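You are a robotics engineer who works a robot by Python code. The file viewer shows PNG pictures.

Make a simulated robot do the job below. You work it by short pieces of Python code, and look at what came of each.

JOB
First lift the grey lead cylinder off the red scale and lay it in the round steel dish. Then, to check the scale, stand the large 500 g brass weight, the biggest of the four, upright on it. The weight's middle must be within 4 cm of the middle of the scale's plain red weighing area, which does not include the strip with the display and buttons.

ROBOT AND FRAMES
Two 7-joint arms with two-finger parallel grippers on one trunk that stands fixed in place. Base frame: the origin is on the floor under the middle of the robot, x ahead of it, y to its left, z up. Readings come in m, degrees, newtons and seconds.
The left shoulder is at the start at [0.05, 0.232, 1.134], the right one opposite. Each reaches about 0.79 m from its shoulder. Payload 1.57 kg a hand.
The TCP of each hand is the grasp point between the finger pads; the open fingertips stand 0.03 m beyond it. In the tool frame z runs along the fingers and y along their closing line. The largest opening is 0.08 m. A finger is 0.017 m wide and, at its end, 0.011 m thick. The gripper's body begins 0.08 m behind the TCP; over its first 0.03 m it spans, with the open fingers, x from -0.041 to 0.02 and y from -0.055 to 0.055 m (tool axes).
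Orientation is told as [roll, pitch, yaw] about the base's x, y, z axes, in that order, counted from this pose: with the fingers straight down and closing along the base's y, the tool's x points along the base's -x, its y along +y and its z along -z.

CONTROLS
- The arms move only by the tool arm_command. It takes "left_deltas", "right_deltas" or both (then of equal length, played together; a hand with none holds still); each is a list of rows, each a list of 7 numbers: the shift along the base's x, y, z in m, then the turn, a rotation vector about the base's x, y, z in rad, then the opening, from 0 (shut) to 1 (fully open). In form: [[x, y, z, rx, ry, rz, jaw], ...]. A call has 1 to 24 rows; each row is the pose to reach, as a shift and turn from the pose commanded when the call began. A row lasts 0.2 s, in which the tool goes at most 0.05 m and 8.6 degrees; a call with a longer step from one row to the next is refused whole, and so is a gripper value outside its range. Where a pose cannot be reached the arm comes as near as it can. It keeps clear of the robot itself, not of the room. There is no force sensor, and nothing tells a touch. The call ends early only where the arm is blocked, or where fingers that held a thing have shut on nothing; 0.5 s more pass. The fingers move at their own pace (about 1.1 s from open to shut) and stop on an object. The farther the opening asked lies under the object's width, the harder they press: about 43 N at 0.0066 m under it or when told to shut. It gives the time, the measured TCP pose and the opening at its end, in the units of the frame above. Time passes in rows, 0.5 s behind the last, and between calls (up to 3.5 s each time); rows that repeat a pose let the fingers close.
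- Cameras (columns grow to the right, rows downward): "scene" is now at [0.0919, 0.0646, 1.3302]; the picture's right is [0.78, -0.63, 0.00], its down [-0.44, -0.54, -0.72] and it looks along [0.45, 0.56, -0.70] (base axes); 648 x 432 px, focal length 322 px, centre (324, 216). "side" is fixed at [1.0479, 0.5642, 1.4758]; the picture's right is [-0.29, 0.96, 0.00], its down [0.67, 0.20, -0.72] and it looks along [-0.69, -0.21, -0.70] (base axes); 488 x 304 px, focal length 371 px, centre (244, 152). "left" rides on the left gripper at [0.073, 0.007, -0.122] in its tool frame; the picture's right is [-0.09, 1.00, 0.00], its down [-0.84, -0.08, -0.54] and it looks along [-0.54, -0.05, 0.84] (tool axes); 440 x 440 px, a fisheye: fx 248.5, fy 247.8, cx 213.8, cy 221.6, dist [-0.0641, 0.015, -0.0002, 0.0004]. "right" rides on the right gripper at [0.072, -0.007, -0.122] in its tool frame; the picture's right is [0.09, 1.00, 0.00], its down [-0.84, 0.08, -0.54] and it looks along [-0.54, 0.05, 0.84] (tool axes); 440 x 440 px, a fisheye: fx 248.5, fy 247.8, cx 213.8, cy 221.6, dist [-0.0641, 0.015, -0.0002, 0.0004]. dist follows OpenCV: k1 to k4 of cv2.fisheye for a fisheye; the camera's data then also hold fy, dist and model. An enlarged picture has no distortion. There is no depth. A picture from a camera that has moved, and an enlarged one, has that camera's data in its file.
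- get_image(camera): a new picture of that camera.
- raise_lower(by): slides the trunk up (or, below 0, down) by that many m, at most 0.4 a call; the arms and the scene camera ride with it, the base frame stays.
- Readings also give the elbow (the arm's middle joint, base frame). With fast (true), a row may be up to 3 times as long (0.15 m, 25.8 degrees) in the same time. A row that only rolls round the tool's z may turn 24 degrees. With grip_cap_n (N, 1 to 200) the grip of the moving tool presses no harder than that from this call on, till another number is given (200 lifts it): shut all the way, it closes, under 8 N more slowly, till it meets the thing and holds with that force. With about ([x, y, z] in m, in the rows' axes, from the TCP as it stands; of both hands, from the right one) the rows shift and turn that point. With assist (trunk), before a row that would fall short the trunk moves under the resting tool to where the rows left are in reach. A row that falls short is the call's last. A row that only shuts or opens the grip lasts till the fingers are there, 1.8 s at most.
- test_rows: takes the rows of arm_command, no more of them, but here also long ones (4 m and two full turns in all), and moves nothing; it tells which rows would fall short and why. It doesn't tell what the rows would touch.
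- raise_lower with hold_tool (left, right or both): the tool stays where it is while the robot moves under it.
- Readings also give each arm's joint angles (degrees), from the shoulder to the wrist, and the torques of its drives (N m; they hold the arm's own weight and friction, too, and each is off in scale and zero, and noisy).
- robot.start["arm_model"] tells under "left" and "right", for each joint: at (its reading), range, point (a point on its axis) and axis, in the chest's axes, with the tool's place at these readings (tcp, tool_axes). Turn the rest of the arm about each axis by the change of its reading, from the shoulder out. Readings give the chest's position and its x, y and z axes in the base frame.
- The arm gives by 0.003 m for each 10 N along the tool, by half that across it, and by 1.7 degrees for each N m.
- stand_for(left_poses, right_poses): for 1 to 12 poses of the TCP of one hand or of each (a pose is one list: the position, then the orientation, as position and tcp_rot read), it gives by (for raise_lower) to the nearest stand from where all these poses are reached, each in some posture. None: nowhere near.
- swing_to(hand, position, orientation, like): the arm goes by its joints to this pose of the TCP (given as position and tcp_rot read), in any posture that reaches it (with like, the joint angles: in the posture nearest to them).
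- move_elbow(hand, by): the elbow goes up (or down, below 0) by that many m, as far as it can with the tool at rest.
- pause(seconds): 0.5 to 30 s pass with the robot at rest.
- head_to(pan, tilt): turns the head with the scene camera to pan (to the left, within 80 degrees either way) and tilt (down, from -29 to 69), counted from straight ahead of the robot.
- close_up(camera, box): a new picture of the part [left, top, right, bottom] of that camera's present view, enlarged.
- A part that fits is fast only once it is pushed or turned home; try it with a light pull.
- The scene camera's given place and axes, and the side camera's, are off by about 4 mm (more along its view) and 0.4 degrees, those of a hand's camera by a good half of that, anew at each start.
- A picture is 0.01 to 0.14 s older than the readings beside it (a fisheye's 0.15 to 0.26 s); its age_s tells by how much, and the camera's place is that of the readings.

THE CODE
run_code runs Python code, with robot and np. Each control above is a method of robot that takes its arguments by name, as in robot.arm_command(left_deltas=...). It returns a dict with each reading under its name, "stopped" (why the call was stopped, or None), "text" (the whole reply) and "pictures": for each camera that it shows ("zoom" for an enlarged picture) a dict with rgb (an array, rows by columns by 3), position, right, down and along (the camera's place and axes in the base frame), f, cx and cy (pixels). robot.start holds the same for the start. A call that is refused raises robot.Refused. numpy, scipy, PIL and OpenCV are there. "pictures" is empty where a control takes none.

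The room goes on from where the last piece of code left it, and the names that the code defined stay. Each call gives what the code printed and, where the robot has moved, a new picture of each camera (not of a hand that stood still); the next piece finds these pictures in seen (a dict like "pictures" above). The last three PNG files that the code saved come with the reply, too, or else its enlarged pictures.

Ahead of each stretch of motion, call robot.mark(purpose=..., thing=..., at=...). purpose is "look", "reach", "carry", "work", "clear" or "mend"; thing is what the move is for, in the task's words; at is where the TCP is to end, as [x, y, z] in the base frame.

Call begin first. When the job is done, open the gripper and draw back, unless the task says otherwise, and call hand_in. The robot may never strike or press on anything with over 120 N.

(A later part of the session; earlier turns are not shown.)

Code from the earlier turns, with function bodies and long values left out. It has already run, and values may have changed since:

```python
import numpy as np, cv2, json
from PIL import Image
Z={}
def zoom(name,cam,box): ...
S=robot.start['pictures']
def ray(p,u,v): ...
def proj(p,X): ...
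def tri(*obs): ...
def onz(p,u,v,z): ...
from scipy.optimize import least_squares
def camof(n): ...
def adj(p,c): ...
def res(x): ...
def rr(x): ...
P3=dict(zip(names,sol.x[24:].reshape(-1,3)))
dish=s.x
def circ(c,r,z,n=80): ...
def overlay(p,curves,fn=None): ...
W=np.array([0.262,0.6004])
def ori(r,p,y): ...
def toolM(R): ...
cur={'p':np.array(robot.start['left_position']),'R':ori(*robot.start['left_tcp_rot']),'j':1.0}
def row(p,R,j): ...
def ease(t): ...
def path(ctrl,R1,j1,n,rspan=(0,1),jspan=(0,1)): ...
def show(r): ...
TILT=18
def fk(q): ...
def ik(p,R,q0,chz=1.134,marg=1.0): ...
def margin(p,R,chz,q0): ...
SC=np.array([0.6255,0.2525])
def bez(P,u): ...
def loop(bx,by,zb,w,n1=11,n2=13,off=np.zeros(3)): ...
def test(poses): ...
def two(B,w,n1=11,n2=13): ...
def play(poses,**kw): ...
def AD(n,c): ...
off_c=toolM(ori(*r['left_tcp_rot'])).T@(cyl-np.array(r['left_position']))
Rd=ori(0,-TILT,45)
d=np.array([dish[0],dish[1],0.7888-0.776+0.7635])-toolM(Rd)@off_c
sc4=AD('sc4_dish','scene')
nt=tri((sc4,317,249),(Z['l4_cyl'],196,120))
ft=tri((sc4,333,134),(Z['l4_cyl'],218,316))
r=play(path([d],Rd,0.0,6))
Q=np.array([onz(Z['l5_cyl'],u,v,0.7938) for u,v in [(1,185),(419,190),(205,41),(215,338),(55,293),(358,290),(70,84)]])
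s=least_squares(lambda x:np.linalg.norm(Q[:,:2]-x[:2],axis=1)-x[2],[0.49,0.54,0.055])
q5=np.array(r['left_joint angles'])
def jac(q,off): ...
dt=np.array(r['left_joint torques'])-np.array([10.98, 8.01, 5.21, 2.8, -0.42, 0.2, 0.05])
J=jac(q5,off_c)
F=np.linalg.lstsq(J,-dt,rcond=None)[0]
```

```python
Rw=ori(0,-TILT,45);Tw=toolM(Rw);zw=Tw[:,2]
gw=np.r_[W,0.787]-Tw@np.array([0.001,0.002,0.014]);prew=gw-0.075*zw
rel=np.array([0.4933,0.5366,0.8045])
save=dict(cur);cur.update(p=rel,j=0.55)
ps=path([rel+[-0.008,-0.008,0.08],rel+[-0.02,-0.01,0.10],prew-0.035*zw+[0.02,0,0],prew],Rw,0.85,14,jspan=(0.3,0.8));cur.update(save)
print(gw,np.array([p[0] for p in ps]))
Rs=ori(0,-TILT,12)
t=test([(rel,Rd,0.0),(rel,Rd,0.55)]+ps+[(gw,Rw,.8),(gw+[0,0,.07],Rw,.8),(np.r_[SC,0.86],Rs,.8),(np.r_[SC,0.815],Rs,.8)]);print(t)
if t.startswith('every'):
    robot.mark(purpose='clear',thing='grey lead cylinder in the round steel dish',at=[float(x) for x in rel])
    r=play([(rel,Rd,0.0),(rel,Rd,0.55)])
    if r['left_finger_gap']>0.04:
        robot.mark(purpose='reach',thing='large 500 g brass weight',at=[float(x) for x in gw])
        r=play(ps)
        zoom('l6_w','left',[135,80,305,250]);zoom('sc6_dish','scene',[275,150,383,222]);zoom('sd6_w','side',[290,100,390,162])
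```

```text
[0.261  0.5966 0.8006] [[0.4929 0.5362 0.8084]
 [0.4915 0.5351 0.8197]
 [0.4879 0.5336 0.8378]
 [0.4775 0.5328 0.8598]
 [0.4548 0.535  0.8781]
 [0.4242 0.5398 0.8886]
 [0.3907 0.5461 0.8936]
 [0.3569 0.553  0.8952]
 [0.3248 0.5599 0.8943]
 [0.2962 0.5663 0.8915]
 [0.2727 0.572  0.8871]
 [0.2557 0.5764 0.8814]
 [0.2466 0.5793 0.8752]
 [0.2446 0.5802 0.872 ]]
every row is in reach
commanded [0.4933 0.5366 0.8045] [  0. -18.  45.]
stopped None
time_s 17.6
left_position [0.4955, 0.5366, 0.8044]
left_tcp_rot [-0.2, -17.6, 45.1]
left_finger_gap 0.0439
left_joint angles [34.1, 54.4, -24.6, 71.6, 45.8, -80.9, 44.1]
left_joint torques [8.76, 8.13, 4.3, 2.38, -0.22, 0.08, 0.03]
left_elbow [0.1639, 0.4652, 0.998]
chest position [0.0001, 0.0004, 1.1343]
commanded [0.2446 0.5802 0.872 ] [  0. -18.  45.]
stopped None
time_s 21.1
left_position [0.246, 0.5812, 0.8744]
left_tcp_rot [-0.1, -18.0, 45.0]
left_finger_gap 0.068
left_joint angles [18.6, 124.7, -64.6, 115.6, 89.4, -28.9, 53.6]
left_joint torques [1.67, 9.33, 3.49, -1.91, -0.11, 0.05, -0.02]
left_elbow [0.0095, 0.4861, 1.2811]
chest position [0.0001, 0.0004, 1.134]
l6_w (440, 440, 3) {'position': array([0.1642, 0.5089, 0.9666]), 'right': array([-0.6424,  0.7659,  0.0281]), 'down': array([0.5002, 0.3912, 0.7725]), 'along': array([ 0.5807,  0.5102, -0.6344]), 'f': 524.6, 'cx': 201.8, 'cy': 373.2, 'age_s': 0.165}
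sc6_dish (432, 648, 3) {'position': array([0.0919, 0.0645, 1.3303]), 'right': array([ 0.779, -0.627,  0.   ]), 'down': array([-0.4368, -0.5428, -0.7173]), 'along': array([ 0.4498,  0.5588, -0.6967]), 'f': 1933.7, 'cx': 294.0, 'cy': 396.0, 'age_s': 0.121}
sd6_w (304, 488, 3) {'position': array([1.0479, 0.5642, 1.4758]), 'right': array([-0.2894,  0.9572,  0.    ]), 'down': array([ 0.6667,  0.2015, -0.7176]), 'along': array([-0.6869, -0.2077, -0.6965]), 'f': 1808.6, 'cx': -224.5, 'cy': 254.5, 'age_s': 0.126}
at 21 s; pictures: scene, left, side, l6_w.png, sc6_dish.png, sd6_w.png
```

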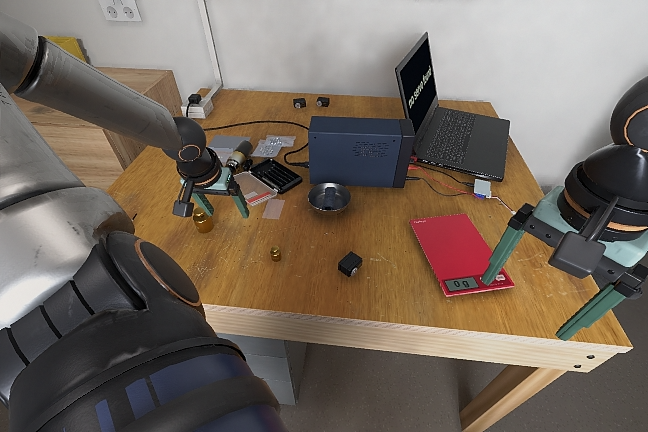

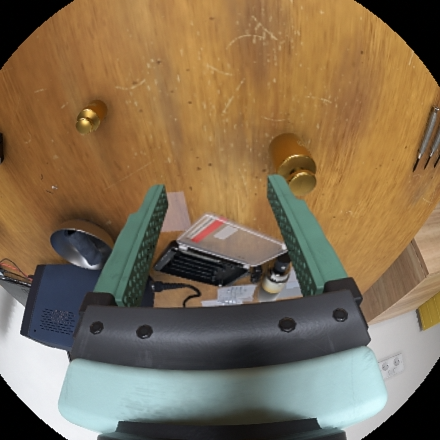

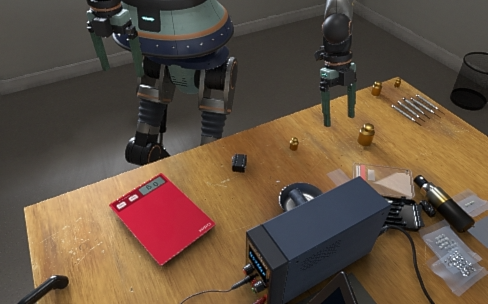

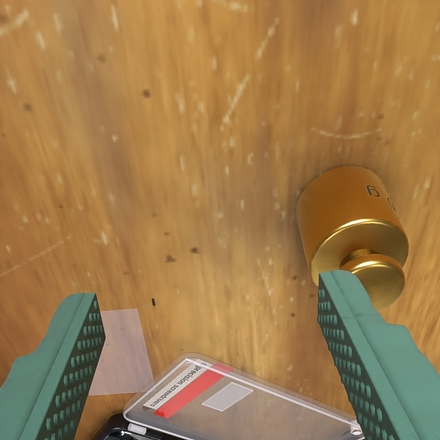

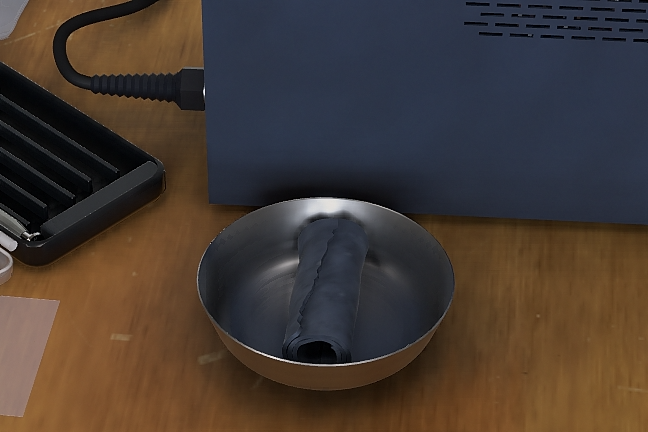

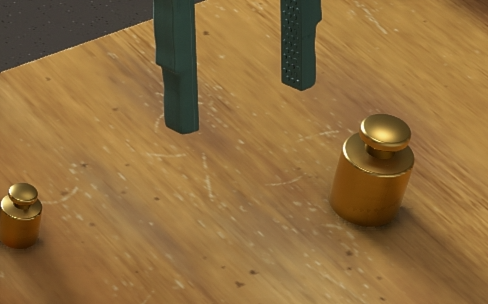

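```python
print(r['text'])
zoom('sc6_w','scene',[150,185,258,257]);zoom('l6_w2','left',[235,105,345,215]);zoom('sd6_all','side',[270,60,440,170])
```

```text
time_s: 21.1
left_position: [0.246, 0.5812, 0.8744]
left_tcp_rot: [-0.1, -18.0, 45.0]
left_finger_gap: 0.068
left_joint angles: [18.6, 124.7, -64.6, 115.6, 89.4, -28.9, 53.6]
left_joint torques: [1.67, 9.33, 3.49, -1.91, -0.11, 0.05, -0.02]
left_elbow: [0.0095, 0.4861, 1.2811]
right_position: [0.4043, 0.0702, 1.0223]
right_tcp_rot: [0.0, -0.1, 0.0]
right_finger_gap: 0.0801
right_joint angles: [94.8, -2.3, -76.6, 78.1, -88.1, 103.9, -98.8]
right_joint torques: [12.65, -0.99, 5.29, -1.59, -0.03, -0.14, 0.03]
right_elbow: [0.3448, -0.2023, 1.1628]
left joints allow a turn about the tool's z of: [220.0, -170.0]
trunk travel left (down, up): [-0.302, 0.141]
chest position: [0.0001, 0.0004, 1.134]
chest axes: [[1.0, 0.0, 0.0], [0.0, 1.0, 0.0], [0.0, 0.0, 1.0]]
head pan, tilt: [51.2, 44.2]
sc6_w (432, 648, 3) {'position': array([0.0919, 0.0645, 1.3303]), 'right': array([ 0.779, -0.627,  0.   ]), 'down': array([-0.4368, -0.5428, -0.7173]), 'along': array([ 0.4498,  0.5588, -0.6967]), 'f': 1933.7, 'cx': 1044.0, 'cy': 186.0, 'age_s': 0.121}
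l6_w2 (440, 440, 3) {'position': array([0.1643, 0.509 , 0.9668]), 'right': array([-0.6424,  0.7659,  0.0283]), 'down': array([0.5003, 0.3911, 0.7725]), 'along': array([ 0.5805,  0.5103, -0.6345]), 'f': 756.6, 'cx': -64.8, 'cy': 454.7, 'age_s': 0.165}
sd6_all (304, 488, 3) {'position': array([1.0479, 0.5642, 1.4758]), 'right': array([-0.2894,  0.9572,  0.    ]), 'down': array([ 0.6667,  0.2015, -0.7176]), 'along': array([-0.6869, -0.2077, -0.6965]), 'f': 1024.2, 'cx': -62.8, 'cy': 254.3, 'age_s': 0.126}
at 21 s; pictures: sc6_w.png, l6_w2.png, sd6_all.png
```

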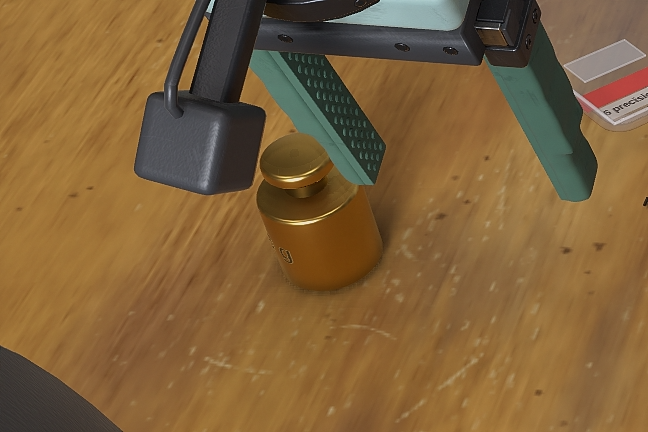

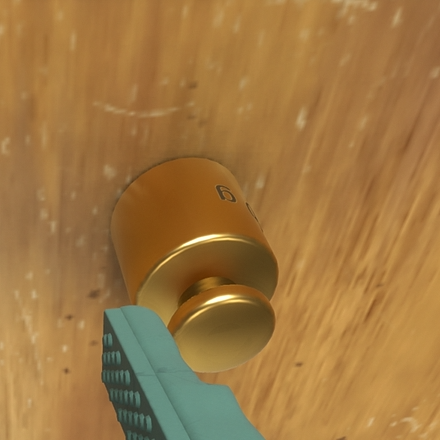

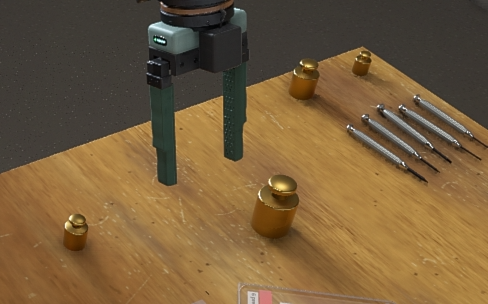

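```python
sc6=AD('sc6_w','scene');sd6=AD('sd6_w','side')
k=tri((sc6,294,155),(sd6,386,128),(Z['l6_w2'],226,335));sh=tri((sc6,307,189),(sd6,379,155),(Z['l6_w2'],208,288));print(k,sh)
W=(k[0][:2]+sh[0][:2])/2;print(W)
overlay(Z['l6_w2'],[circ(W,0.0193,0.7605),circ(W,0.0193,0.799),circ(W,0.0135,0.817)],'o1.png')
tp=np.array(r['left_position']);T=toolM(ori(*r['left_tcp_rot']))
for sy in (-1,1):
    X=tp+T@np.array([0.0075,sy*0.068/2,0.03]);print(sy,proj(Z['l6_w'],X),proj(sc6,X),proj(sd6,X))
for yaw in (45,55):
  Rw=ori(0,-TILT,yaw);Tw=toolM(Rw);zw=Tw[:,2]
  gw=np.r_[W,0.787]-Tw@np.array([0.001,0.002,0.014])
  for via in ([0.42,0.45],[0.36,0.40],[0.31,0.40],[0.40,0.50]):
    t=test([(gw-0.07*zw,Rw,.85),(gw,Rw,.85),(gw+[0,0,.065],Rw,.85),(np.r_[via,0.87],ori(0,-TILT,30),.85),(np.r_[SC,0.86],Rs,.85),(np.r_[SC,0.815],Rs,.85)]);print(yaw,via,t[:130])
```

```text
(array([0.2121, 0.6651, 0.8181]), array([0.0042, 0.0031, 0.0071])) (array([0.2122, 0.6656, 0.7986]), array([0.0044, 0.0032, 0.0073]))
[0.2122 0.6654]
-1 [[ 93.0656 304.0389]] [[565.2491 193.2697]] [[181.901  124.4235]]
1 [[309.5272 285.5072]] [[383.0479 179.2208]] [[281.4072  87.4097]]
45 [0.42, 0.45] every row is in reach
45 [0.36, 0.4] every row is in reach
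45 [0.31, 0.4] every row is in reach
45 [0.4, 0.5] every row is in reach
55 [0.42, 0.45] every row is in reach
55 [0.36, 0.4] every row is in reach
55 [0.31, 0.4] every row is in reach
55 [0.4, 0.5] every row is in reach
at 21 s; pictures: scene, side, o1.png
```

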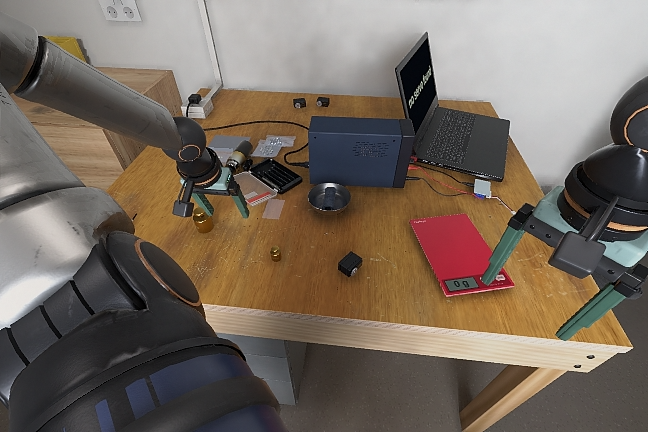

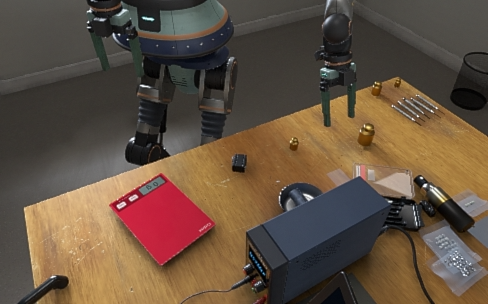

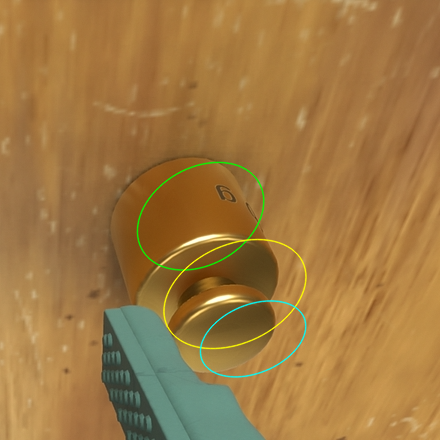

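```python
print(onz(sc6,294,155,.819),onz(sd6,386,128,.819),onz(Z['l6_w2'],226,335,.819), onz(Z['l6_w'],153.5,302,.761),P3['speck'])
print(robot.get_image(camera='left')['text'][:200])
zoom('sc7_w','scene',[150,185,258,257]);zoom('l7_w2','left',[235,105,345,215]);zoom('sd7_w','side',[290,100,390,162])
```

```text
[0.2091 0.6683 0.819 ] [0.2105 0.6678 0.819 ] [0.2147 0.6562 0.819 ] [0.3227 0.616  0.761 ] [0.3258 0.6167 0.7614]
taken
sc7_w (432, 648, 3) {'position': array([0.0919, 0.0645, 1.3303]), 'right': array([ 0.779, -0.627,  0.   ]), 'down': array([-0.4368, -0.5428, -0.7173]), 'along': array([ 0.4498,  0.5588, -0.6967]), 'f': 1933.7, 'cx': 1044.0, 'cy': 186.0, 'age_s': 0.121}
l7_w2 (440, 440, 3) {'position': array([0.1643, 0.509 , 0.9668]), 'right': array([-0.6424,  0.7659,  0.0283]), 'down': array([0.5003, 0.3911, 0.7725]), 'along': array([ 0.5805,  0.5103, -0.6345]), 'f': 756.6, 'cx': -64.8, 'cy': 454.7, 'age_s': 0.165}
sd7_w (304, 488, 3) {'position': array([1.0479, 0.5642, 1.4758]), 'right': array([-0.2894,  0.9572,  0.    ]), 'down': array([ 0.6667,  0.2015, -0.7176]), 'along': array([-0.6869, -0.2077, -0.6965]), 'f': 1808.6, 'cx': -224.5, 'cy': 254.5, 'age_s': 0.126}
at 21 s; pictures: sc7_w.png, l7_w2.png, sd7_w.png
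```

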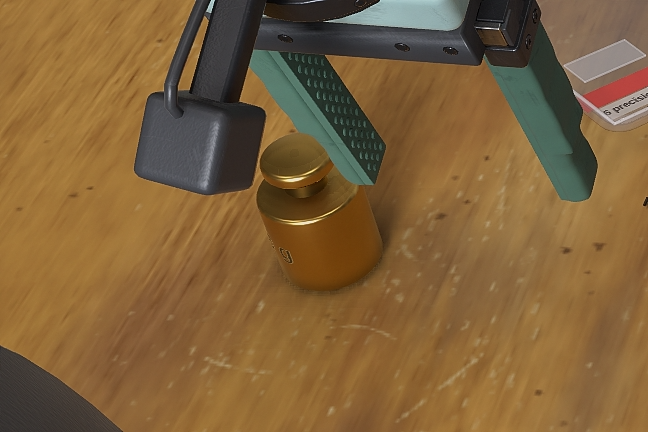

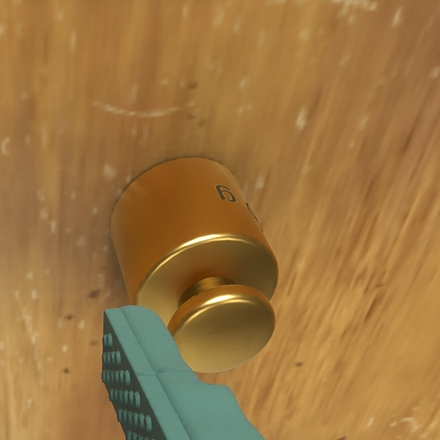

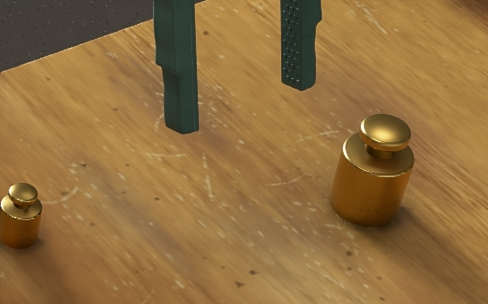

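```python
r=robot.pause(seconds=0.5);show(r)
zoom('sc8_w','scene',[120,175,255,265]);zoom('l8_w2','left',[250,100,380,230]);zoom('sd8_w','side',[320,95,420,157])
```

```text
stopped None
time_s 21.8
left_position [0.2464, 0.5815, 0.8749]
left_tcp_rot [-0.1, -18.0, 45.0]
left_finger_gap 0.068
left_joint angles [18.6, 124.6, -64.5, 115.5, 89.6, -29.0, 53.4]
left_joint torques [2.14, 9.57, 3.35, -1.99, -0.15, 0.13, 0.01]
left_elbow [0.0095, 0.4861, 1.2811]
chest position [0.0001, 0.0004, 1.134]
sc8_w (432, 648, 3) {'position': array([0.0919, 0.0645, 1.3303]), 'right': array([ 0.779, -0.627,  0.   ]), 'down': array([-0.4368, -0.5428, -0.7173]), 'along': array([ 0.4497,  0.5588, -0.6967]), 'f': 1547.0, 'cx': 979.2, 'cy': 196.8, 'age_s': 0.13}
l8_w2 (440, 440, 3) {'position': array([0.1645, 0.5091, 0.967 ]), 'right': array([-0.6425,  0.7658,  0.0283]), 'down': array([0.5   , 0.391 , 0.7727]), 'along': array([ 0.5807,  0.5106, -0.6342]), 'f': 552.8, 'cx': -81.5, 'cy': 399.5, 'age_s': 0.175}
sd8_w (304, 488, 3) {'position': array([1.0479, 0.5642, 1.4758]), 'right': array([-0.2894,  0.9572,  0.    ]), 'down': array([ 0.6667,  0.2015, -0.7176]), 'along': array([-0.6869, -0.2077, -0.6965]), 'f': 1808.6, 'cx': -370.9, 'cy': 278.9, 'age_s': 0.102}
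at 22 s; pictures: scene, side, sc8_w.png, l8_w2.png, sd8_w.png
```

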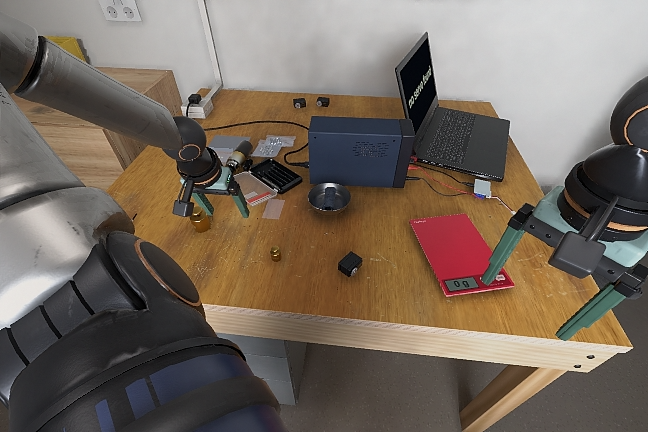

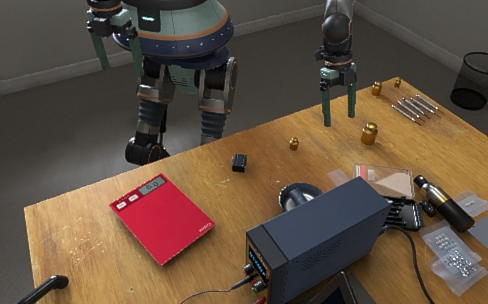

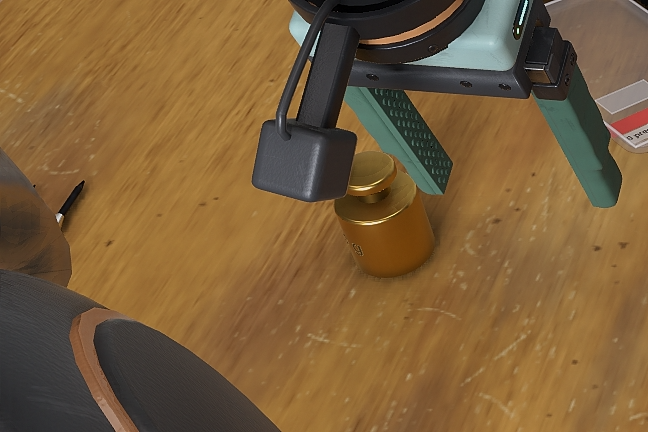

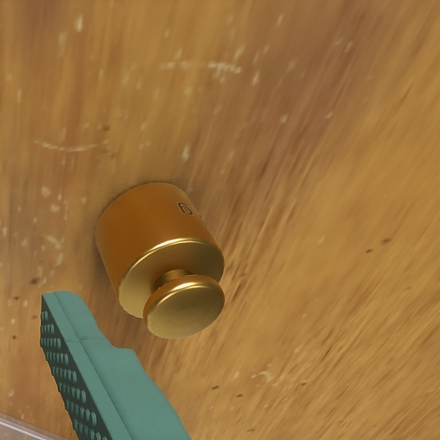

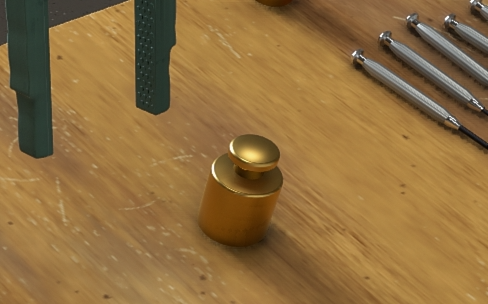

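```python
sc8=AD('sc8_w','scene');sd8=AD('sd8_w','side')
k=tri((sc8,367,169),(sd8,255,149),(Z['l8_w2'],186,312));sh=tri((sc8,375,197),(sd8,247,174),(Z['l8_w2'],172,281));print(k,sh)
W=(k[0][:2]+sh[0][:2])/2;print(W)
cur.update(p=np.array(r['left_position']))
Rw=ori(0,-TILT,45);Tw=toolM(Rw);zw=Tw[:,2]
gw=np.r_[W,0.787]-Tw@np.array([0.001,0.002,0.014])
print(gw)
print(r['text'])
print('last commanded',prew,'now',r['left_position'])
```

```text
(array([0.2041, 0.6755, 0.8175]), array([0.0015, 0.0009, 0.0015])) (array([0.2036, 0.6758, 0.7991]), array([0.001 , 0.0004, 0.0009]))
[0.2039 0.6756]
[0.2029 0.6718 0.8006]
time_s: 21.8
left_position: [0.2464, 0.5815, 0.8749]
left_tcp_rot: [-0.1, -18.0, 45.0]
left_finger_gap: 0.068
left_joint angles: [18.6, 124.6, -64.5, 115.5, 89.6, -29.0, 53.4]
left_joint torques: [2.14, 9.57, 3.35, -1.99, -0.15, 0.13, 0.01]
left_elbow: [0.0095, 0.4861, 1.2811]
right_position: [0.4043, 0.0702, 1.0223]
right_tcp_rot: [0.0, -0.1, 0.0]
right_finger_gap: 0.0801
right_joint angles: [94.8, -2.3, -76.6, 78.1, -88.1, 103.9, -98.8]
right_joint torques: [12.87, -1.13, 5.15, -1.55, -0.04, -0.18, 0.04]
right_elbow: [0.3448, -0.2023, 1.1628]
trunk travel left (down, up): [-0.302, 0.141]
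chest position: [0.0001, 0.0004, 1.134]
chest axes: [[1.0, 0.0, 0.0], [0.0, 1.0, 0.0], [0.0, 0.0, 1.0]]
head pan, tilt: [51.2, 44.2]
last commanded [0.2446 0.5802 0.872 ] now [0.2464, 0.5815, 0.8749]
at 22 s; pictures: none, as the robot has not moved
```

```python
prew=gw-0.06*zw
robot.mark(purpose='reach',thing='large 500 g brass weight',at=[float(x) for x in gw])
ps=path([prew-0.025*zw,prew],Rw,0.85,7)
r=play(ps)
zoom('l9_w','left',[135,100,305,270]);zoom('sd9_w','side',[320,95,420,157]);zoom('sc9_w','scene',[120,175,255,265])
```

```text
commanded [0.1898 0.6587 0.8577] [  0. -18.  45.]
stopped None
time_s 23.6
left_position [0.1885, 0.6593, 0.8565]
left_tcp_rot [-0.2, -18.0, 45.0]
left_finger_gap 0.068
left_joint angles [31.8, 122.3, -82.8, 100.9, 108.8, -26.8, 21.1]
left_joint torques [0.0, 9.52, 3.57, -2.33, -0.19, 0.29, 0.04]
left_elbow [-0.0226, 0.4915, 1.2567]
chest position [0.0001, 0.0004, 1.134]
l9_w (440, 440, 3) {'position': array([0.1076, 0.5875, 0.9492]), 'right': array([-0.6415,  0.7667,  0.027 ]), 'down': array([0.5   , 0.391 , 0.7727]), 'along': array([ 0.5819,  0.5091, -0.6341]), 'f': 548.3, 'cx': 201.9, 'cy': 321.3, 'age_s': 0.156}
sd9_w (304, 488, 3) {'position': array([1.0479, 0.5642, 1.4758]), 'right': array([-0.2894,  0.9572,  0.    ]), 'down': array([ 0.6667,  0.2015, -0.7176]), 'along': array([-0.6869, -0.2077, -0.6965]), 'f': 1808.6, 'cx': -370.9, 'cy': 278.9, 'age_s': 0.117}
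sc9_w (432, 648, 3) {'position': array([0.0919, 0.0646, 1.3303]), 'right': array([ 0.7791, -0.627 ,  0.    ]), 'down': array([-0.4368, -0.5428, -0.7173]), 'along': array([ 0.4497,  0.5588, -0.6968]), 'f': 1547.0, 'cx': 979.2, 'cy': 196.8, 'age_s': 0.112}
at 24 s; pictures: scene, left, side, l9_w.png, sd9_w.png, sc9_w.png
```

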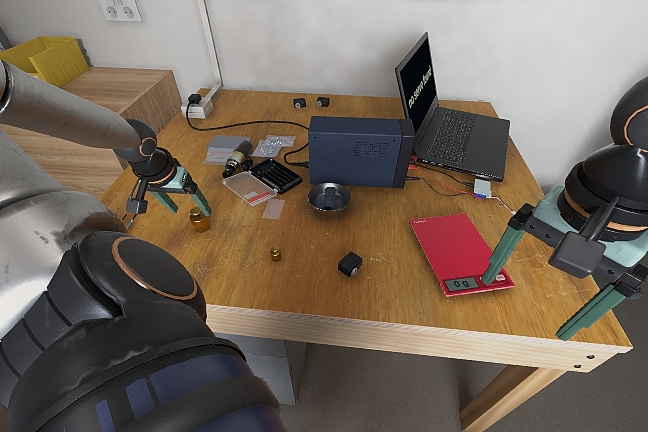

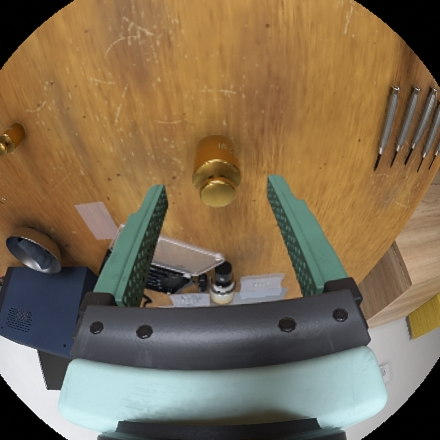

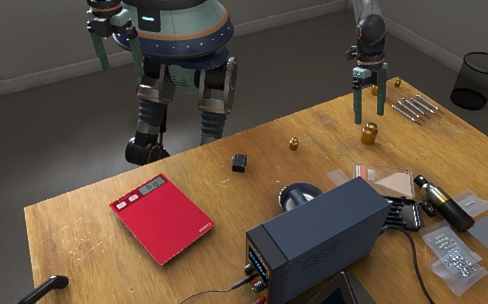

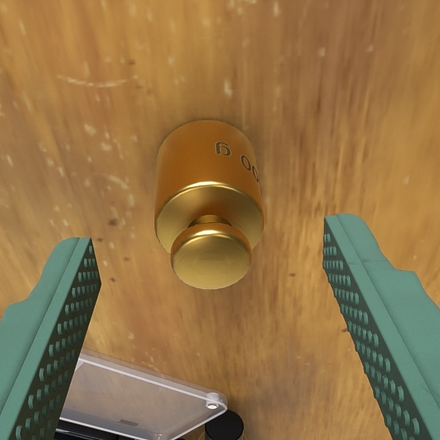

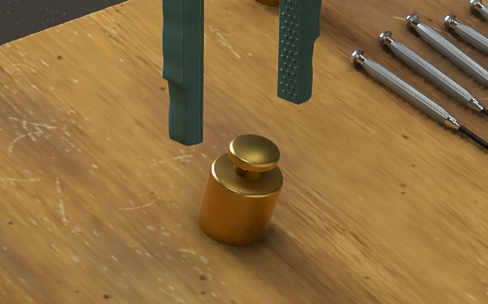

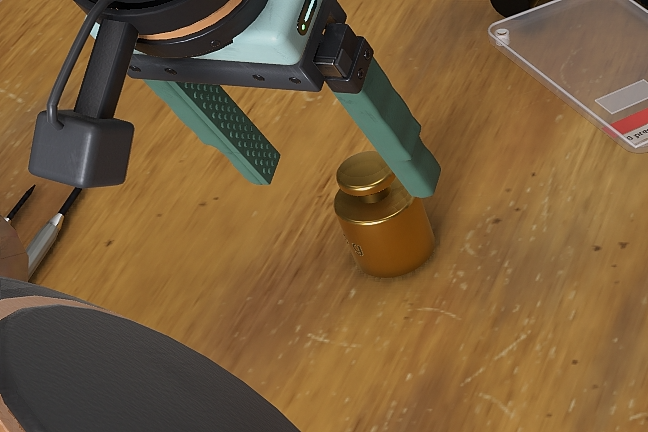

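```python
sc9=AD('sc9_w','scene');sd9=AD('sd9_w','side')
tp=np.array(r['left_position']);T=toolM(ori(*r['left_tcp_rot']))
sh=tri((sc9,375,197),(sd9,247,174),(Z['l9_w'],210,224));k=tri((sc9,366,169),(sd9,255,149),(Z['l9_w'],211,260));print(sh,k)
print('hand cam only',onz(Z['l9_w'],210,224,0.799),onz(Z['l9_w'],211,260,0.818))
print('weight in tool',T.T@(np.r_[sh[0][:2],0.787]-tp))
for nm,o in [('L near',[(sc9,271,184),(sd9,279,98),(Z['l9_w'],324,216)]),('L far',[(sc9,281,156),(sd9,298,104)]),('R near',[(sd9,184,136),(Z['l9_w'],91,237)]),('R far',[(sd9,203,141),(Z['l9_w'],102,282)])]:
    X,e=tri(*o);print(nm,e,T.T@(X-tp))
```

```text
(array([0.2034, 0.6761, 0.7987]), array([0.0012, 0.0004, 0.0011])) (array([0.2037, 0.6759, 0.8173]), array([0.0015, 0.0007, 0.0014]))
hand cam only [0.2019 0.6754 0.799 ] [0.2015 0.6746 0.818 ]
weight in tool [0.0002 0.0016 0.073 ]
L near [0.0009 0.0007 0.001 ] [0.0093 0.0361 0.0297]
L far [0.0006 0.0006] [-0.0062  0.0351  0.0282]
R near [0.0002 0.0002] [ 0.0096 -0.033   0.0308]
R far [0.0001 0.0001] [-0.0049 -0.0323  0.0292]
at 24 s; pictures: none, as the robot has not moved
```

```python
gw=cur['p']+T@np.array([-0.0012,0.0,0.0595]);print(gw)
r=play(path([gw],Rw,0.72,6)+[(gw,Rw,0.0)],grip_cap_n=40)
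zoom('l10_w','left',[135,130,305,300]);zoom('sd10_w','side',[320,95,420,157]);zoom('sc10_w','scene',[120,175,255,265])
```

```text
[0.2037 0.6724 0.8015]
commanded [0.2037 0.6724 0.8015] [  0. -18.  45.]
stopped None
time_s 25.5
left_position [0.2023, 0.672, 0.7997]
left_tcp_rot [-0.2, -17.9, 45.0]
left_finger_gap 0.0392
left_joint angles [30.3, 111.9, -85.4, 92.3, 106.7, -22.5, 22.5]
left_joint torques [0.74, 11.0, 3.26, -2.09, -0.21, 0.33, 0.05]
left_elbow [0.0019, 0.5109, 1.2135]
chest position [0.0001, 0.0004, 1.134]
l10_w (440, 440, 3) {'position': array([0.1211, 0.601 , 0.8926]), 'right': array([-0.6419,  0.7664,  0.0258]), 'down': array([0.4995, 0.3923, 0.7723]), 'along': array([ 0.5818,  0.5086, -0.6347]), 'f': 574.9, 'cx': 202.0, 'cy': 238.8, 'age_s': 0.171}
sd10_w (304, 488, 3) {'position': array([1.0479, 0.5642, 1.4758]), 'right': array([-0.2894,  0.9572,  0.    ]), 'down': array([ 0.6667,  0.2015, -0.7176]), 'along': array([-0.6869, -0.2077, -0.6965]), 'f': 1808.6, 'cx': -370.9, 'cy': 278.9, 'age_s': 0.132}
sc10_w (432, 648, 3) {'position': array([0.0919, 0.0645, 1.3303]), 'right': array([ 0.779, -0.627,  0.   ]), 'down': array([-0.4368, -0.5428, -0.7174]), 'along': array([ 0.4498,  0.5589, -0.6967]), 'f': 1547.0, 'cx': 979.2, 'cy': 196.8, 'age_s': 0.127}
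at 26 s; pictures: scene, left, side, l10_w.png, sd10_w.png, sc10_w.png
```

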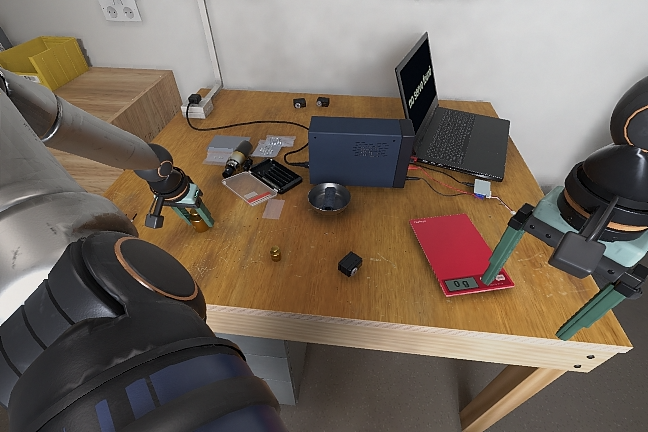

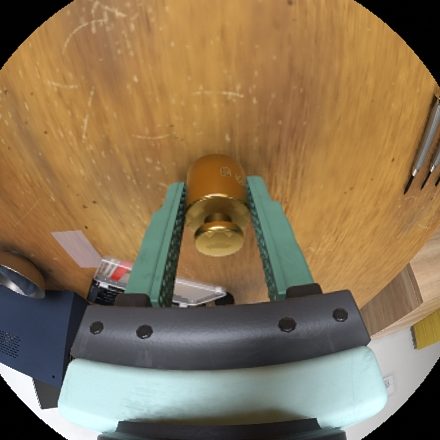

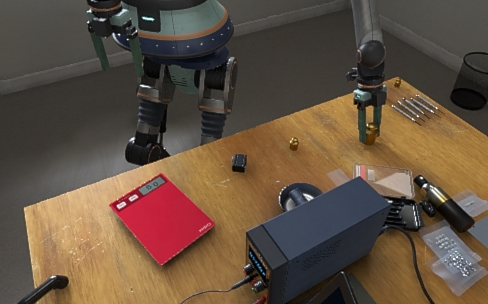

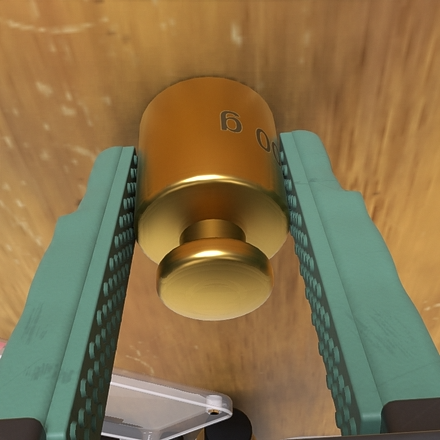

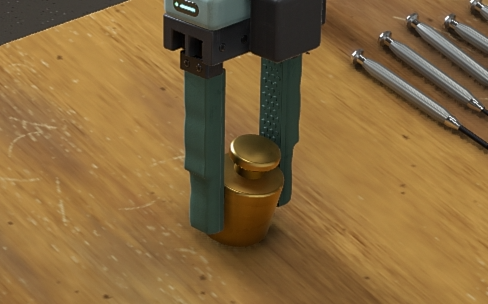

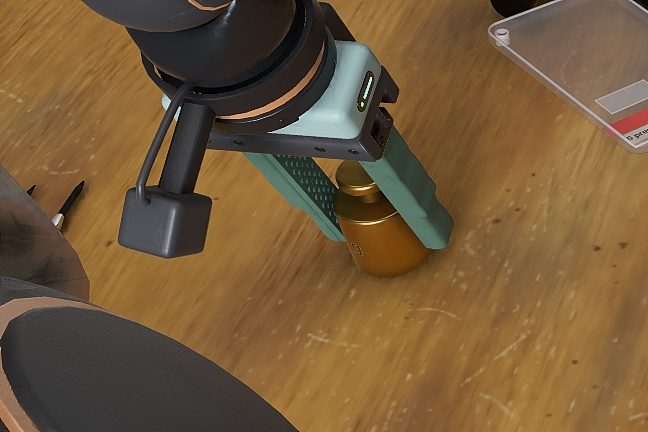

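```python
SC=np.array([0.6262,0.2523])
cur.update(p=np.array(r['left_position']))
off_w=Tw.T@(np.array([0.2036,0.6760,0.7605])-cur['p'])
Rs=ori(0,-TILT,15)
sp=np.r_[SC,0.7757]-toolM(Rs)@off_w;hs=sp+[0,0,0.025];print(off_w,sp)
def carry(h,bow=0.0,n=19):
    p0=cur['p'];mid=(p0+hs)/2;mid[2]=h;mid[:2]-=bow
    a=np.array([p0[0],p0[1],h]);b=np.array([hs[0],hs[1],h])
    return path([a,a+[0.01,-0.01,0.01],mid,b,hs],Rs,0.0,n,rspan=(0.1,0.9))
for bow in (0,0.05,0.1,0.15):
    print(bow,[(h,int(test(carry(h,bow)+[(sp,Rs,0.)]).startswith('every'))) for h in (0.86,0.87,0.88,0.89,0.90,0.92,0.94)])
print(np.array([p[0] for p in carry(0.875)]))
```

```text
[0.0085 0.0019 0.0384] [0.6231 0.2495 0.8149]
0 [(0.86, 1), (0.87, 1), (0.88, 1), (0.89, 1), (0.9, 1), (0.92, 1), (0.94, 1)]
0.05 [(0.86, 1), (0.87, 1), (0.88, 1), (0.89, 1), (0.9, 1), (0.92, 1), (0.94, 1)]
0.1 [(0.86, 1), (0.87, 1), (0.88, 1), (0.89, 1), (0.9, 1), (0.92, 1), (0.94, 1)]
0.15 [(0.86, 1), (0.87, 1), (0.88, 1), (0.89, 1), (0.9, 1), (0.92, 1), (0.94, 1)]
[[0.2023 0.672  0.8041]
 [0.2028 0.6715 0.8171]
 [0.207  0.6673 0.8375]
 [0.2225 0.6517 0.8557]
 [0.2469 0.6272 0.8655]
 [0.2762 0.5978 0.8708]
 [0.3092 0.5647 0.8735]
 [0.3446 0.5291 0.8746]
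 [0.3816 0.4919 0.8746]
 [0.4191 0.4543 0.8738]
 [0.4561 0.4172 0.8723]
 [0.4915 0.3816 0.8702]
 [0.5245 0.3485 0.8675]
 [0.554  0.3189 0.8643]
 [0.5792 0.2935 0.8604]
 [0.5995 0.2732 0.8558]
 [0.614  0.2586 0.8503]
 [0.6219 0.2506 0.8439]
 [0.6231 0.2495 0.8399]]
at 26 s; pictures: scene, side
```

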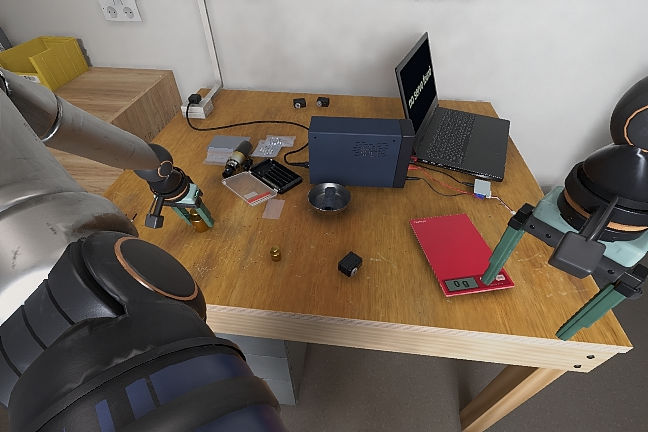

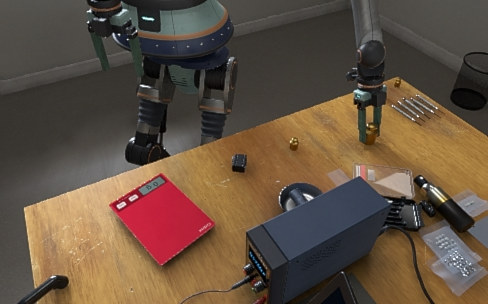

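```python
robot.mark(purpose='carry',thing='large 500 g brass weight, to the red scale',at=[float(x) for x in sp])
r=play(carry(0.875))
zoom('l11_w','left',[135,130,305,300]);zoom('sd11','side',[95,160,235,275]);zoom('sc11','scene',[390,195,540,305])
```

```text
Traceback (most recent call last):
  File "code35", line 3, in <module>
    r=play(carry(0.875))
  File "code17", line 7, in play
    r=robot.arm_command(left_deltas=rows,**kw)
Refused: row 8 steps farther than a row can; nothing moved
at 26 s; pictures: scene, side
```

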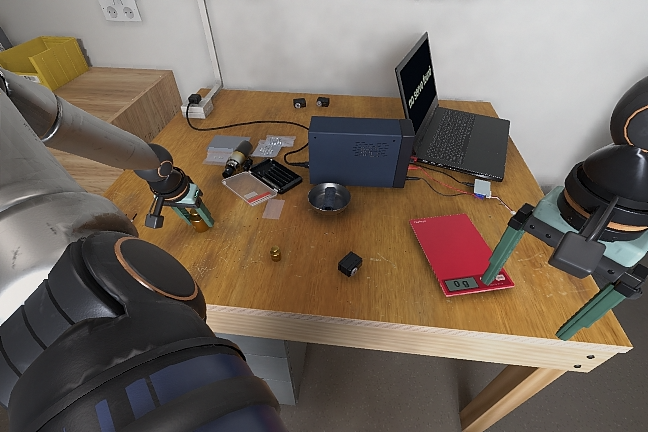

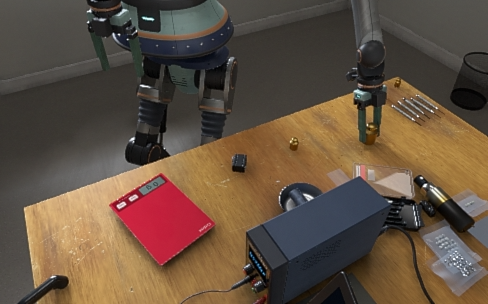

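```python
r=play(carry(0.875,n=23))
zoom('l11_w','left',[135,130,305,300]);zoom('sd11','side',[95,160,235,275]);zoom('sc11','scene',[390,195,540,305])
```

```text
commanded [0.6231 0.2495 0.8399] [  0. -18.  15.]
stopped None
time_s 30.5
left_position [0.6232, 0.2494, 0.8377]
left_tcp_rot [-0.2, -18.1, 15.3]
left_finger_gap 0.0391
left_joint angles [59.3, 22.8, -46.6, 61.0, 39.1, -85.2, 38.6]
left_joint torques [16.12, 1.28, 4.69, 3.74, -0.44, 0.49, -0.02]
left_elbow [0.293, 0.3328, 1.0041]
chest position [0.0005, 0.0006, 1.134]
l11_w (440, 440, 3) {'position': array([0.5193, 0.2284, 0.9307]), 'right': array([-0.1789,  0.9834,  0.0296]), 'down': array([0.6249, 0.0903, 0.7755]), 'along': array([ 0.76  ,  0.1572, -0.6306]), 'f': 574.9, 'cx': 202.0, 'cy': 238.8, 'age_s': 0.166}
sd11 (304, 488, 3) {'position': array([1.0479, 0.5642, 1.4758]), 'right': array([-0.2894,  0.9572,  0.    ]), 'down': array([ 0.6667,  0.2015, -0.7176]), 'along': array([-0.6869, -0.2077, -0.6965]), 'f': 979.7, 'cx': 452.8, 'cy': -21.1, 'age_s': 0.126}
sc11 (432, 648, 3) {'position': array([0.0925, 0.0648, 1.3302]), 'right': array([ 0.779 , -0.627 , -0.0002]), 'down': array([-0.4372, -0.5429, -0.717 ]), 'along': array([ 0.4494,  0.5586, -0.6971]), 'f': 1265.7, 'cx': -229.7, 'cy': 82.5, 'age_s': 0.121}
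at 31 s; pictures: scene, left, side, l11_w.png, sd11.png, sc11.png
```

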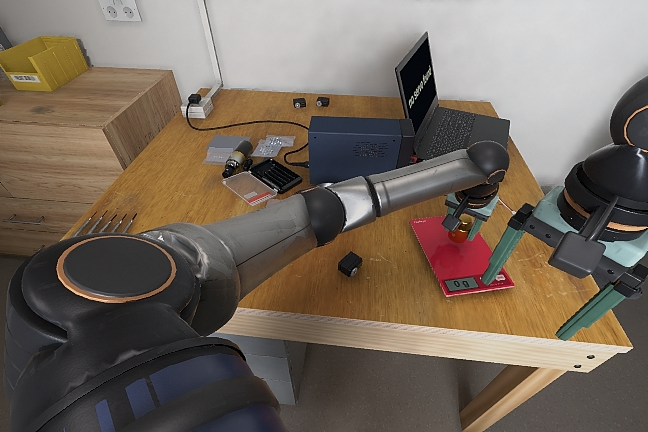

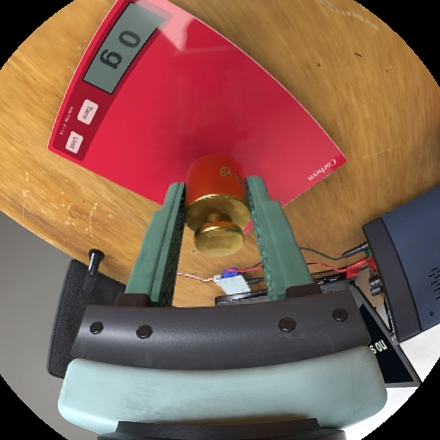

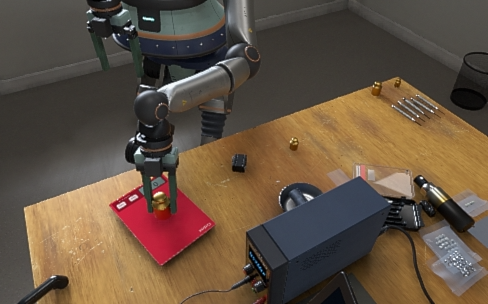

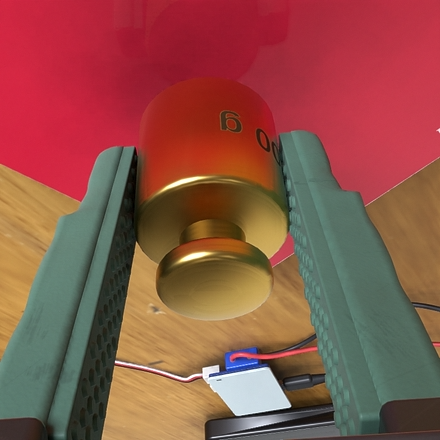

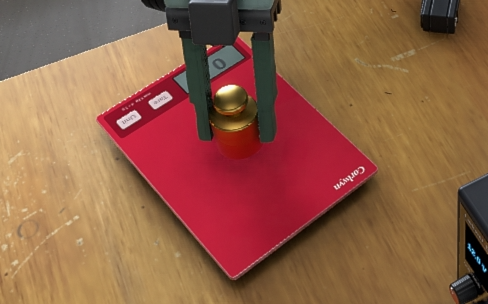

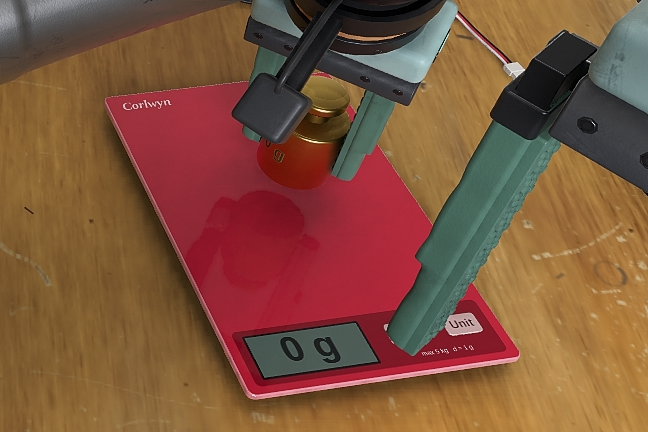

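```python
print(tri((AD('sc11','scene'),326,92),(AD('sd11','side'),230,96),(Z['l11_w'],215,288)))
r=play(path([sp],Rs,0.0,5))
zoom('sc12','scene',[390,195,540,305])
```

```text
(array([0.6264, 0.2518, 0.8569]), array([0.0011, 0.0003, 0.0014]))
commanded [0.6231 0.2495 0.8149] [  0. -18.  15.]
stopped None
time_s 31.7
left_position [0.6224, 0.2484, 0.8161]
left_tcp_rot [-0.1, -18.2, 15.3]
left_finger_gap 0.0391
left_joint angles [57.5, 22.2, -46.9, 59.5, 38.1, -82.4, 38.6]
left_joint torques [13.32, 0.58, 3.37, 3.29, -0.08, 0.24, 0.07]
left_elbow [0.2935, 0.3313, 0.9947]
chest position [0.0, 0.0004, 1.1342]
sc12 (432, 648, 3) {'position': array([0.0918, 0.0645, 1.3304]), 'right': array([ 0.779 , -0.627 ,  0.0001]), 'down': array([-0.4367, -0.5428, -0.7174]), 'along': array([ 0.4499,  0.5588, -0.6966]), 'f': 1265.7, 'cx': -229.7, 'cy': 82.5, 'age_s': 0.12}
at 32 s; pictures: scene, left, side, sc12.png
```

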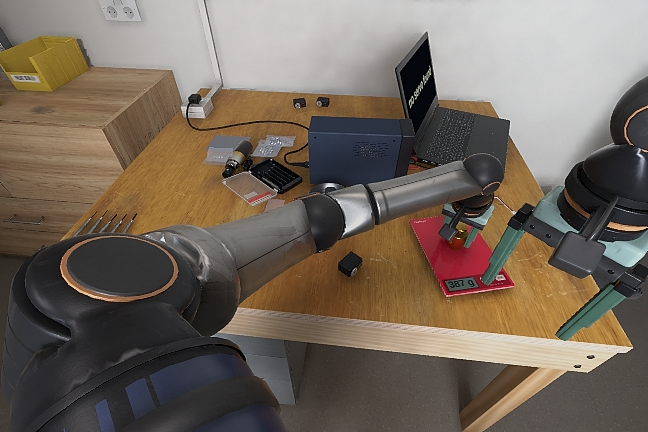

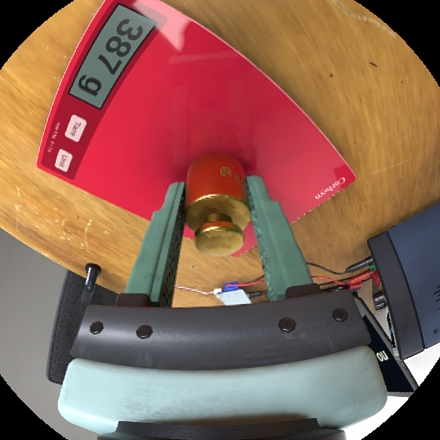

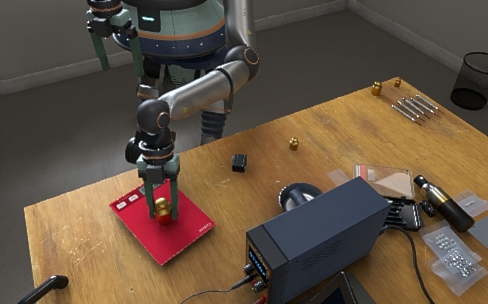

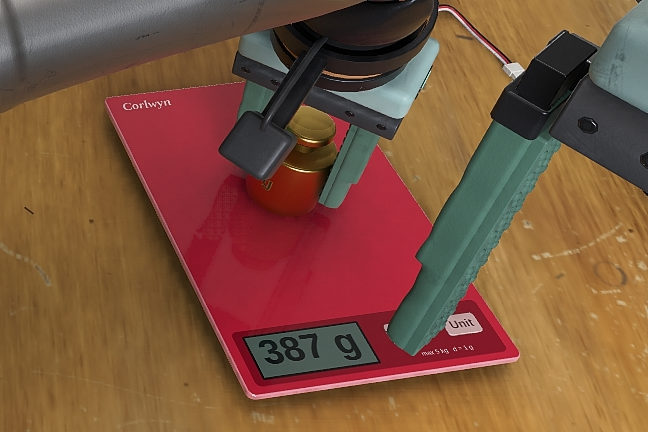

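```python
zs=toolM(Rs)[:,2]
end=sp-0.14*zs+[-0.01,0.025,0]
robot.mark(purpose='clear',thing='large 500 g brass weight on the red scale',at=[float(x) for x in end])
save=dict(cur);cur.update(j=0.8);ps=path([sp-0.09*zs,end],Rs,1.0,8);cur.update(save)
r=play([(sp,Rs,0.8)]+ps)
zoom('sd13','side',[95,160,235,275]);zoom('sc13','scene',[390,195,540,305]);zoom('l13_dish','left',[365,90,440,190])
```

```text
commanded [0.5713 0.2633 0.948 ] [  0. -18.  15.]
stopped None
time_s 34.4
left_position [0.5708, 0.2617, 0.9474]
left_tcp_rot [0.1, -18.0, 15.1]
left_finger_gap 0.0793
left_joint angles [62.2, 32.1, -41.8, 83.8, 46.0, -104.4, 44.5]
left_joint torques [12.58, 1.78, 4.09, 1.68, -0.27, 0.2, -0.02]
left_elbow [0.2862, 0.3774, 1.0282]
chest position [0.0001, 0.0004, 1.1345]
sd13 (304, 488, 3) {'position': array([1.0479, 0.5642, 1.4758]), 'right': array([-0.2894,  0.9572,  0.    ]), 'down': array([ 0.6667,  0.2015, -0.7176]), 'along': array([-0.6869, -0.2077, -0.6965]), 'f': 979.7, 'cx': 452.8, 'cy': -21.1, 'age_s': 0.122}
sc13 (432, 648, 3) {'position': array([0.0919, 0.0645, 1.3307]), 'right': array([ 0.7791, -0.627 , -0.0001]), 'down': array([-0.4368, -0.5427, -0.7174]), 'along': array([ 0.4497,  0.5589, -0.6967]), 'f': 1265.7, 'cx': -229.7, 'cy': 82.5, 'age_s': 0.117}
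l13_dish (440, 440, 3) {'position': array([0.4648, 0.2414, 1.0392]), 'right': array([-0.1749,  0.9842,  0.0284]), 'down': array([0.6273, 0.0892, 0.7736]), 'along': array([ 0.7589,  0.1531, -0.633 ]), 'f': 421.3, 'cx': -305.1, 'cy': 469.1, 'age_s': 0.162}
at 34 s; pictures: scene, left, side, sd13.png, sc13.png, l13_dish.png
```

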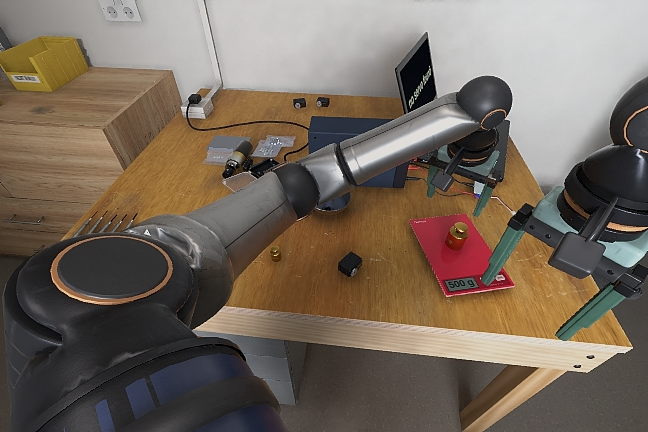

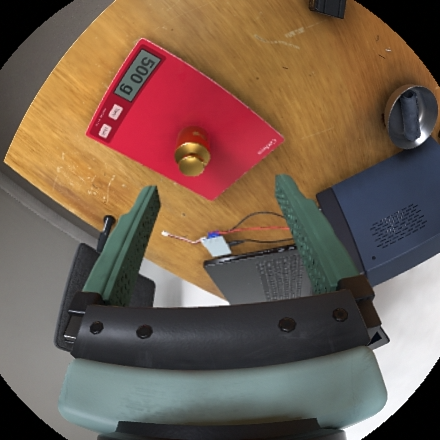

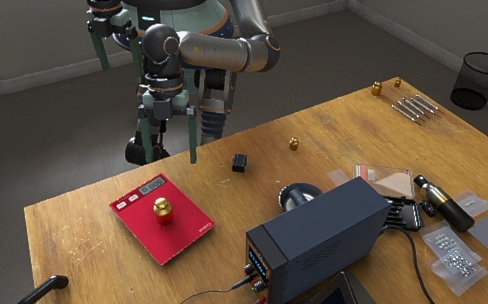

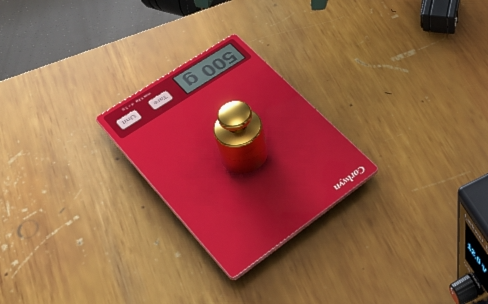

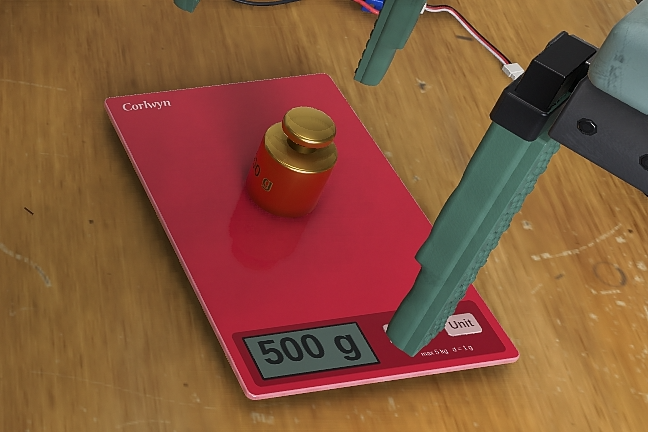

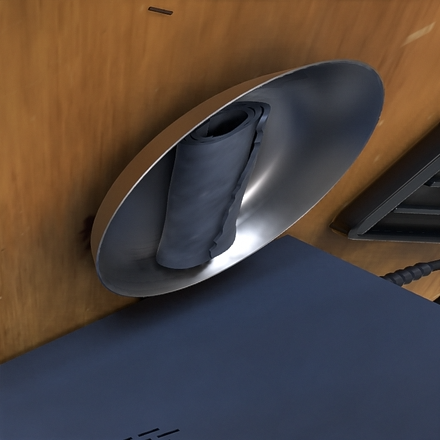

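```python
k=tri((AD('sc13','scene'),309,123),(AD('sd13','side'),234,112));sh=tri((AD('sc13','scene'),300,145),(AD('sd13','side'),238,128));print(k,sh,'offset',np.linalg.norm(sh[0][:2]-SC))
now=robot.get_image(camera='side')['pictures']['side']['rgb']
im=np.concatenate([np.array(S['side']['rgb'],np.uint8),np.array(now,np.uint8)],0)
Image.fromarray(cv2.resize(im,None,fx=1.6,fy=1.6,interpolation=cv2.INTER_CUBIC)).save('cmp.png')
```

```text
(array([0.6249, 0.2513, 0.8345]), array([0.0007, 0.0007])) (array([0.6265, 0.252 , 0.8153]), array([0.0003, 0.0003])) offset 0.00041966650064877424
at 34 s; pictures: cmp.png
```

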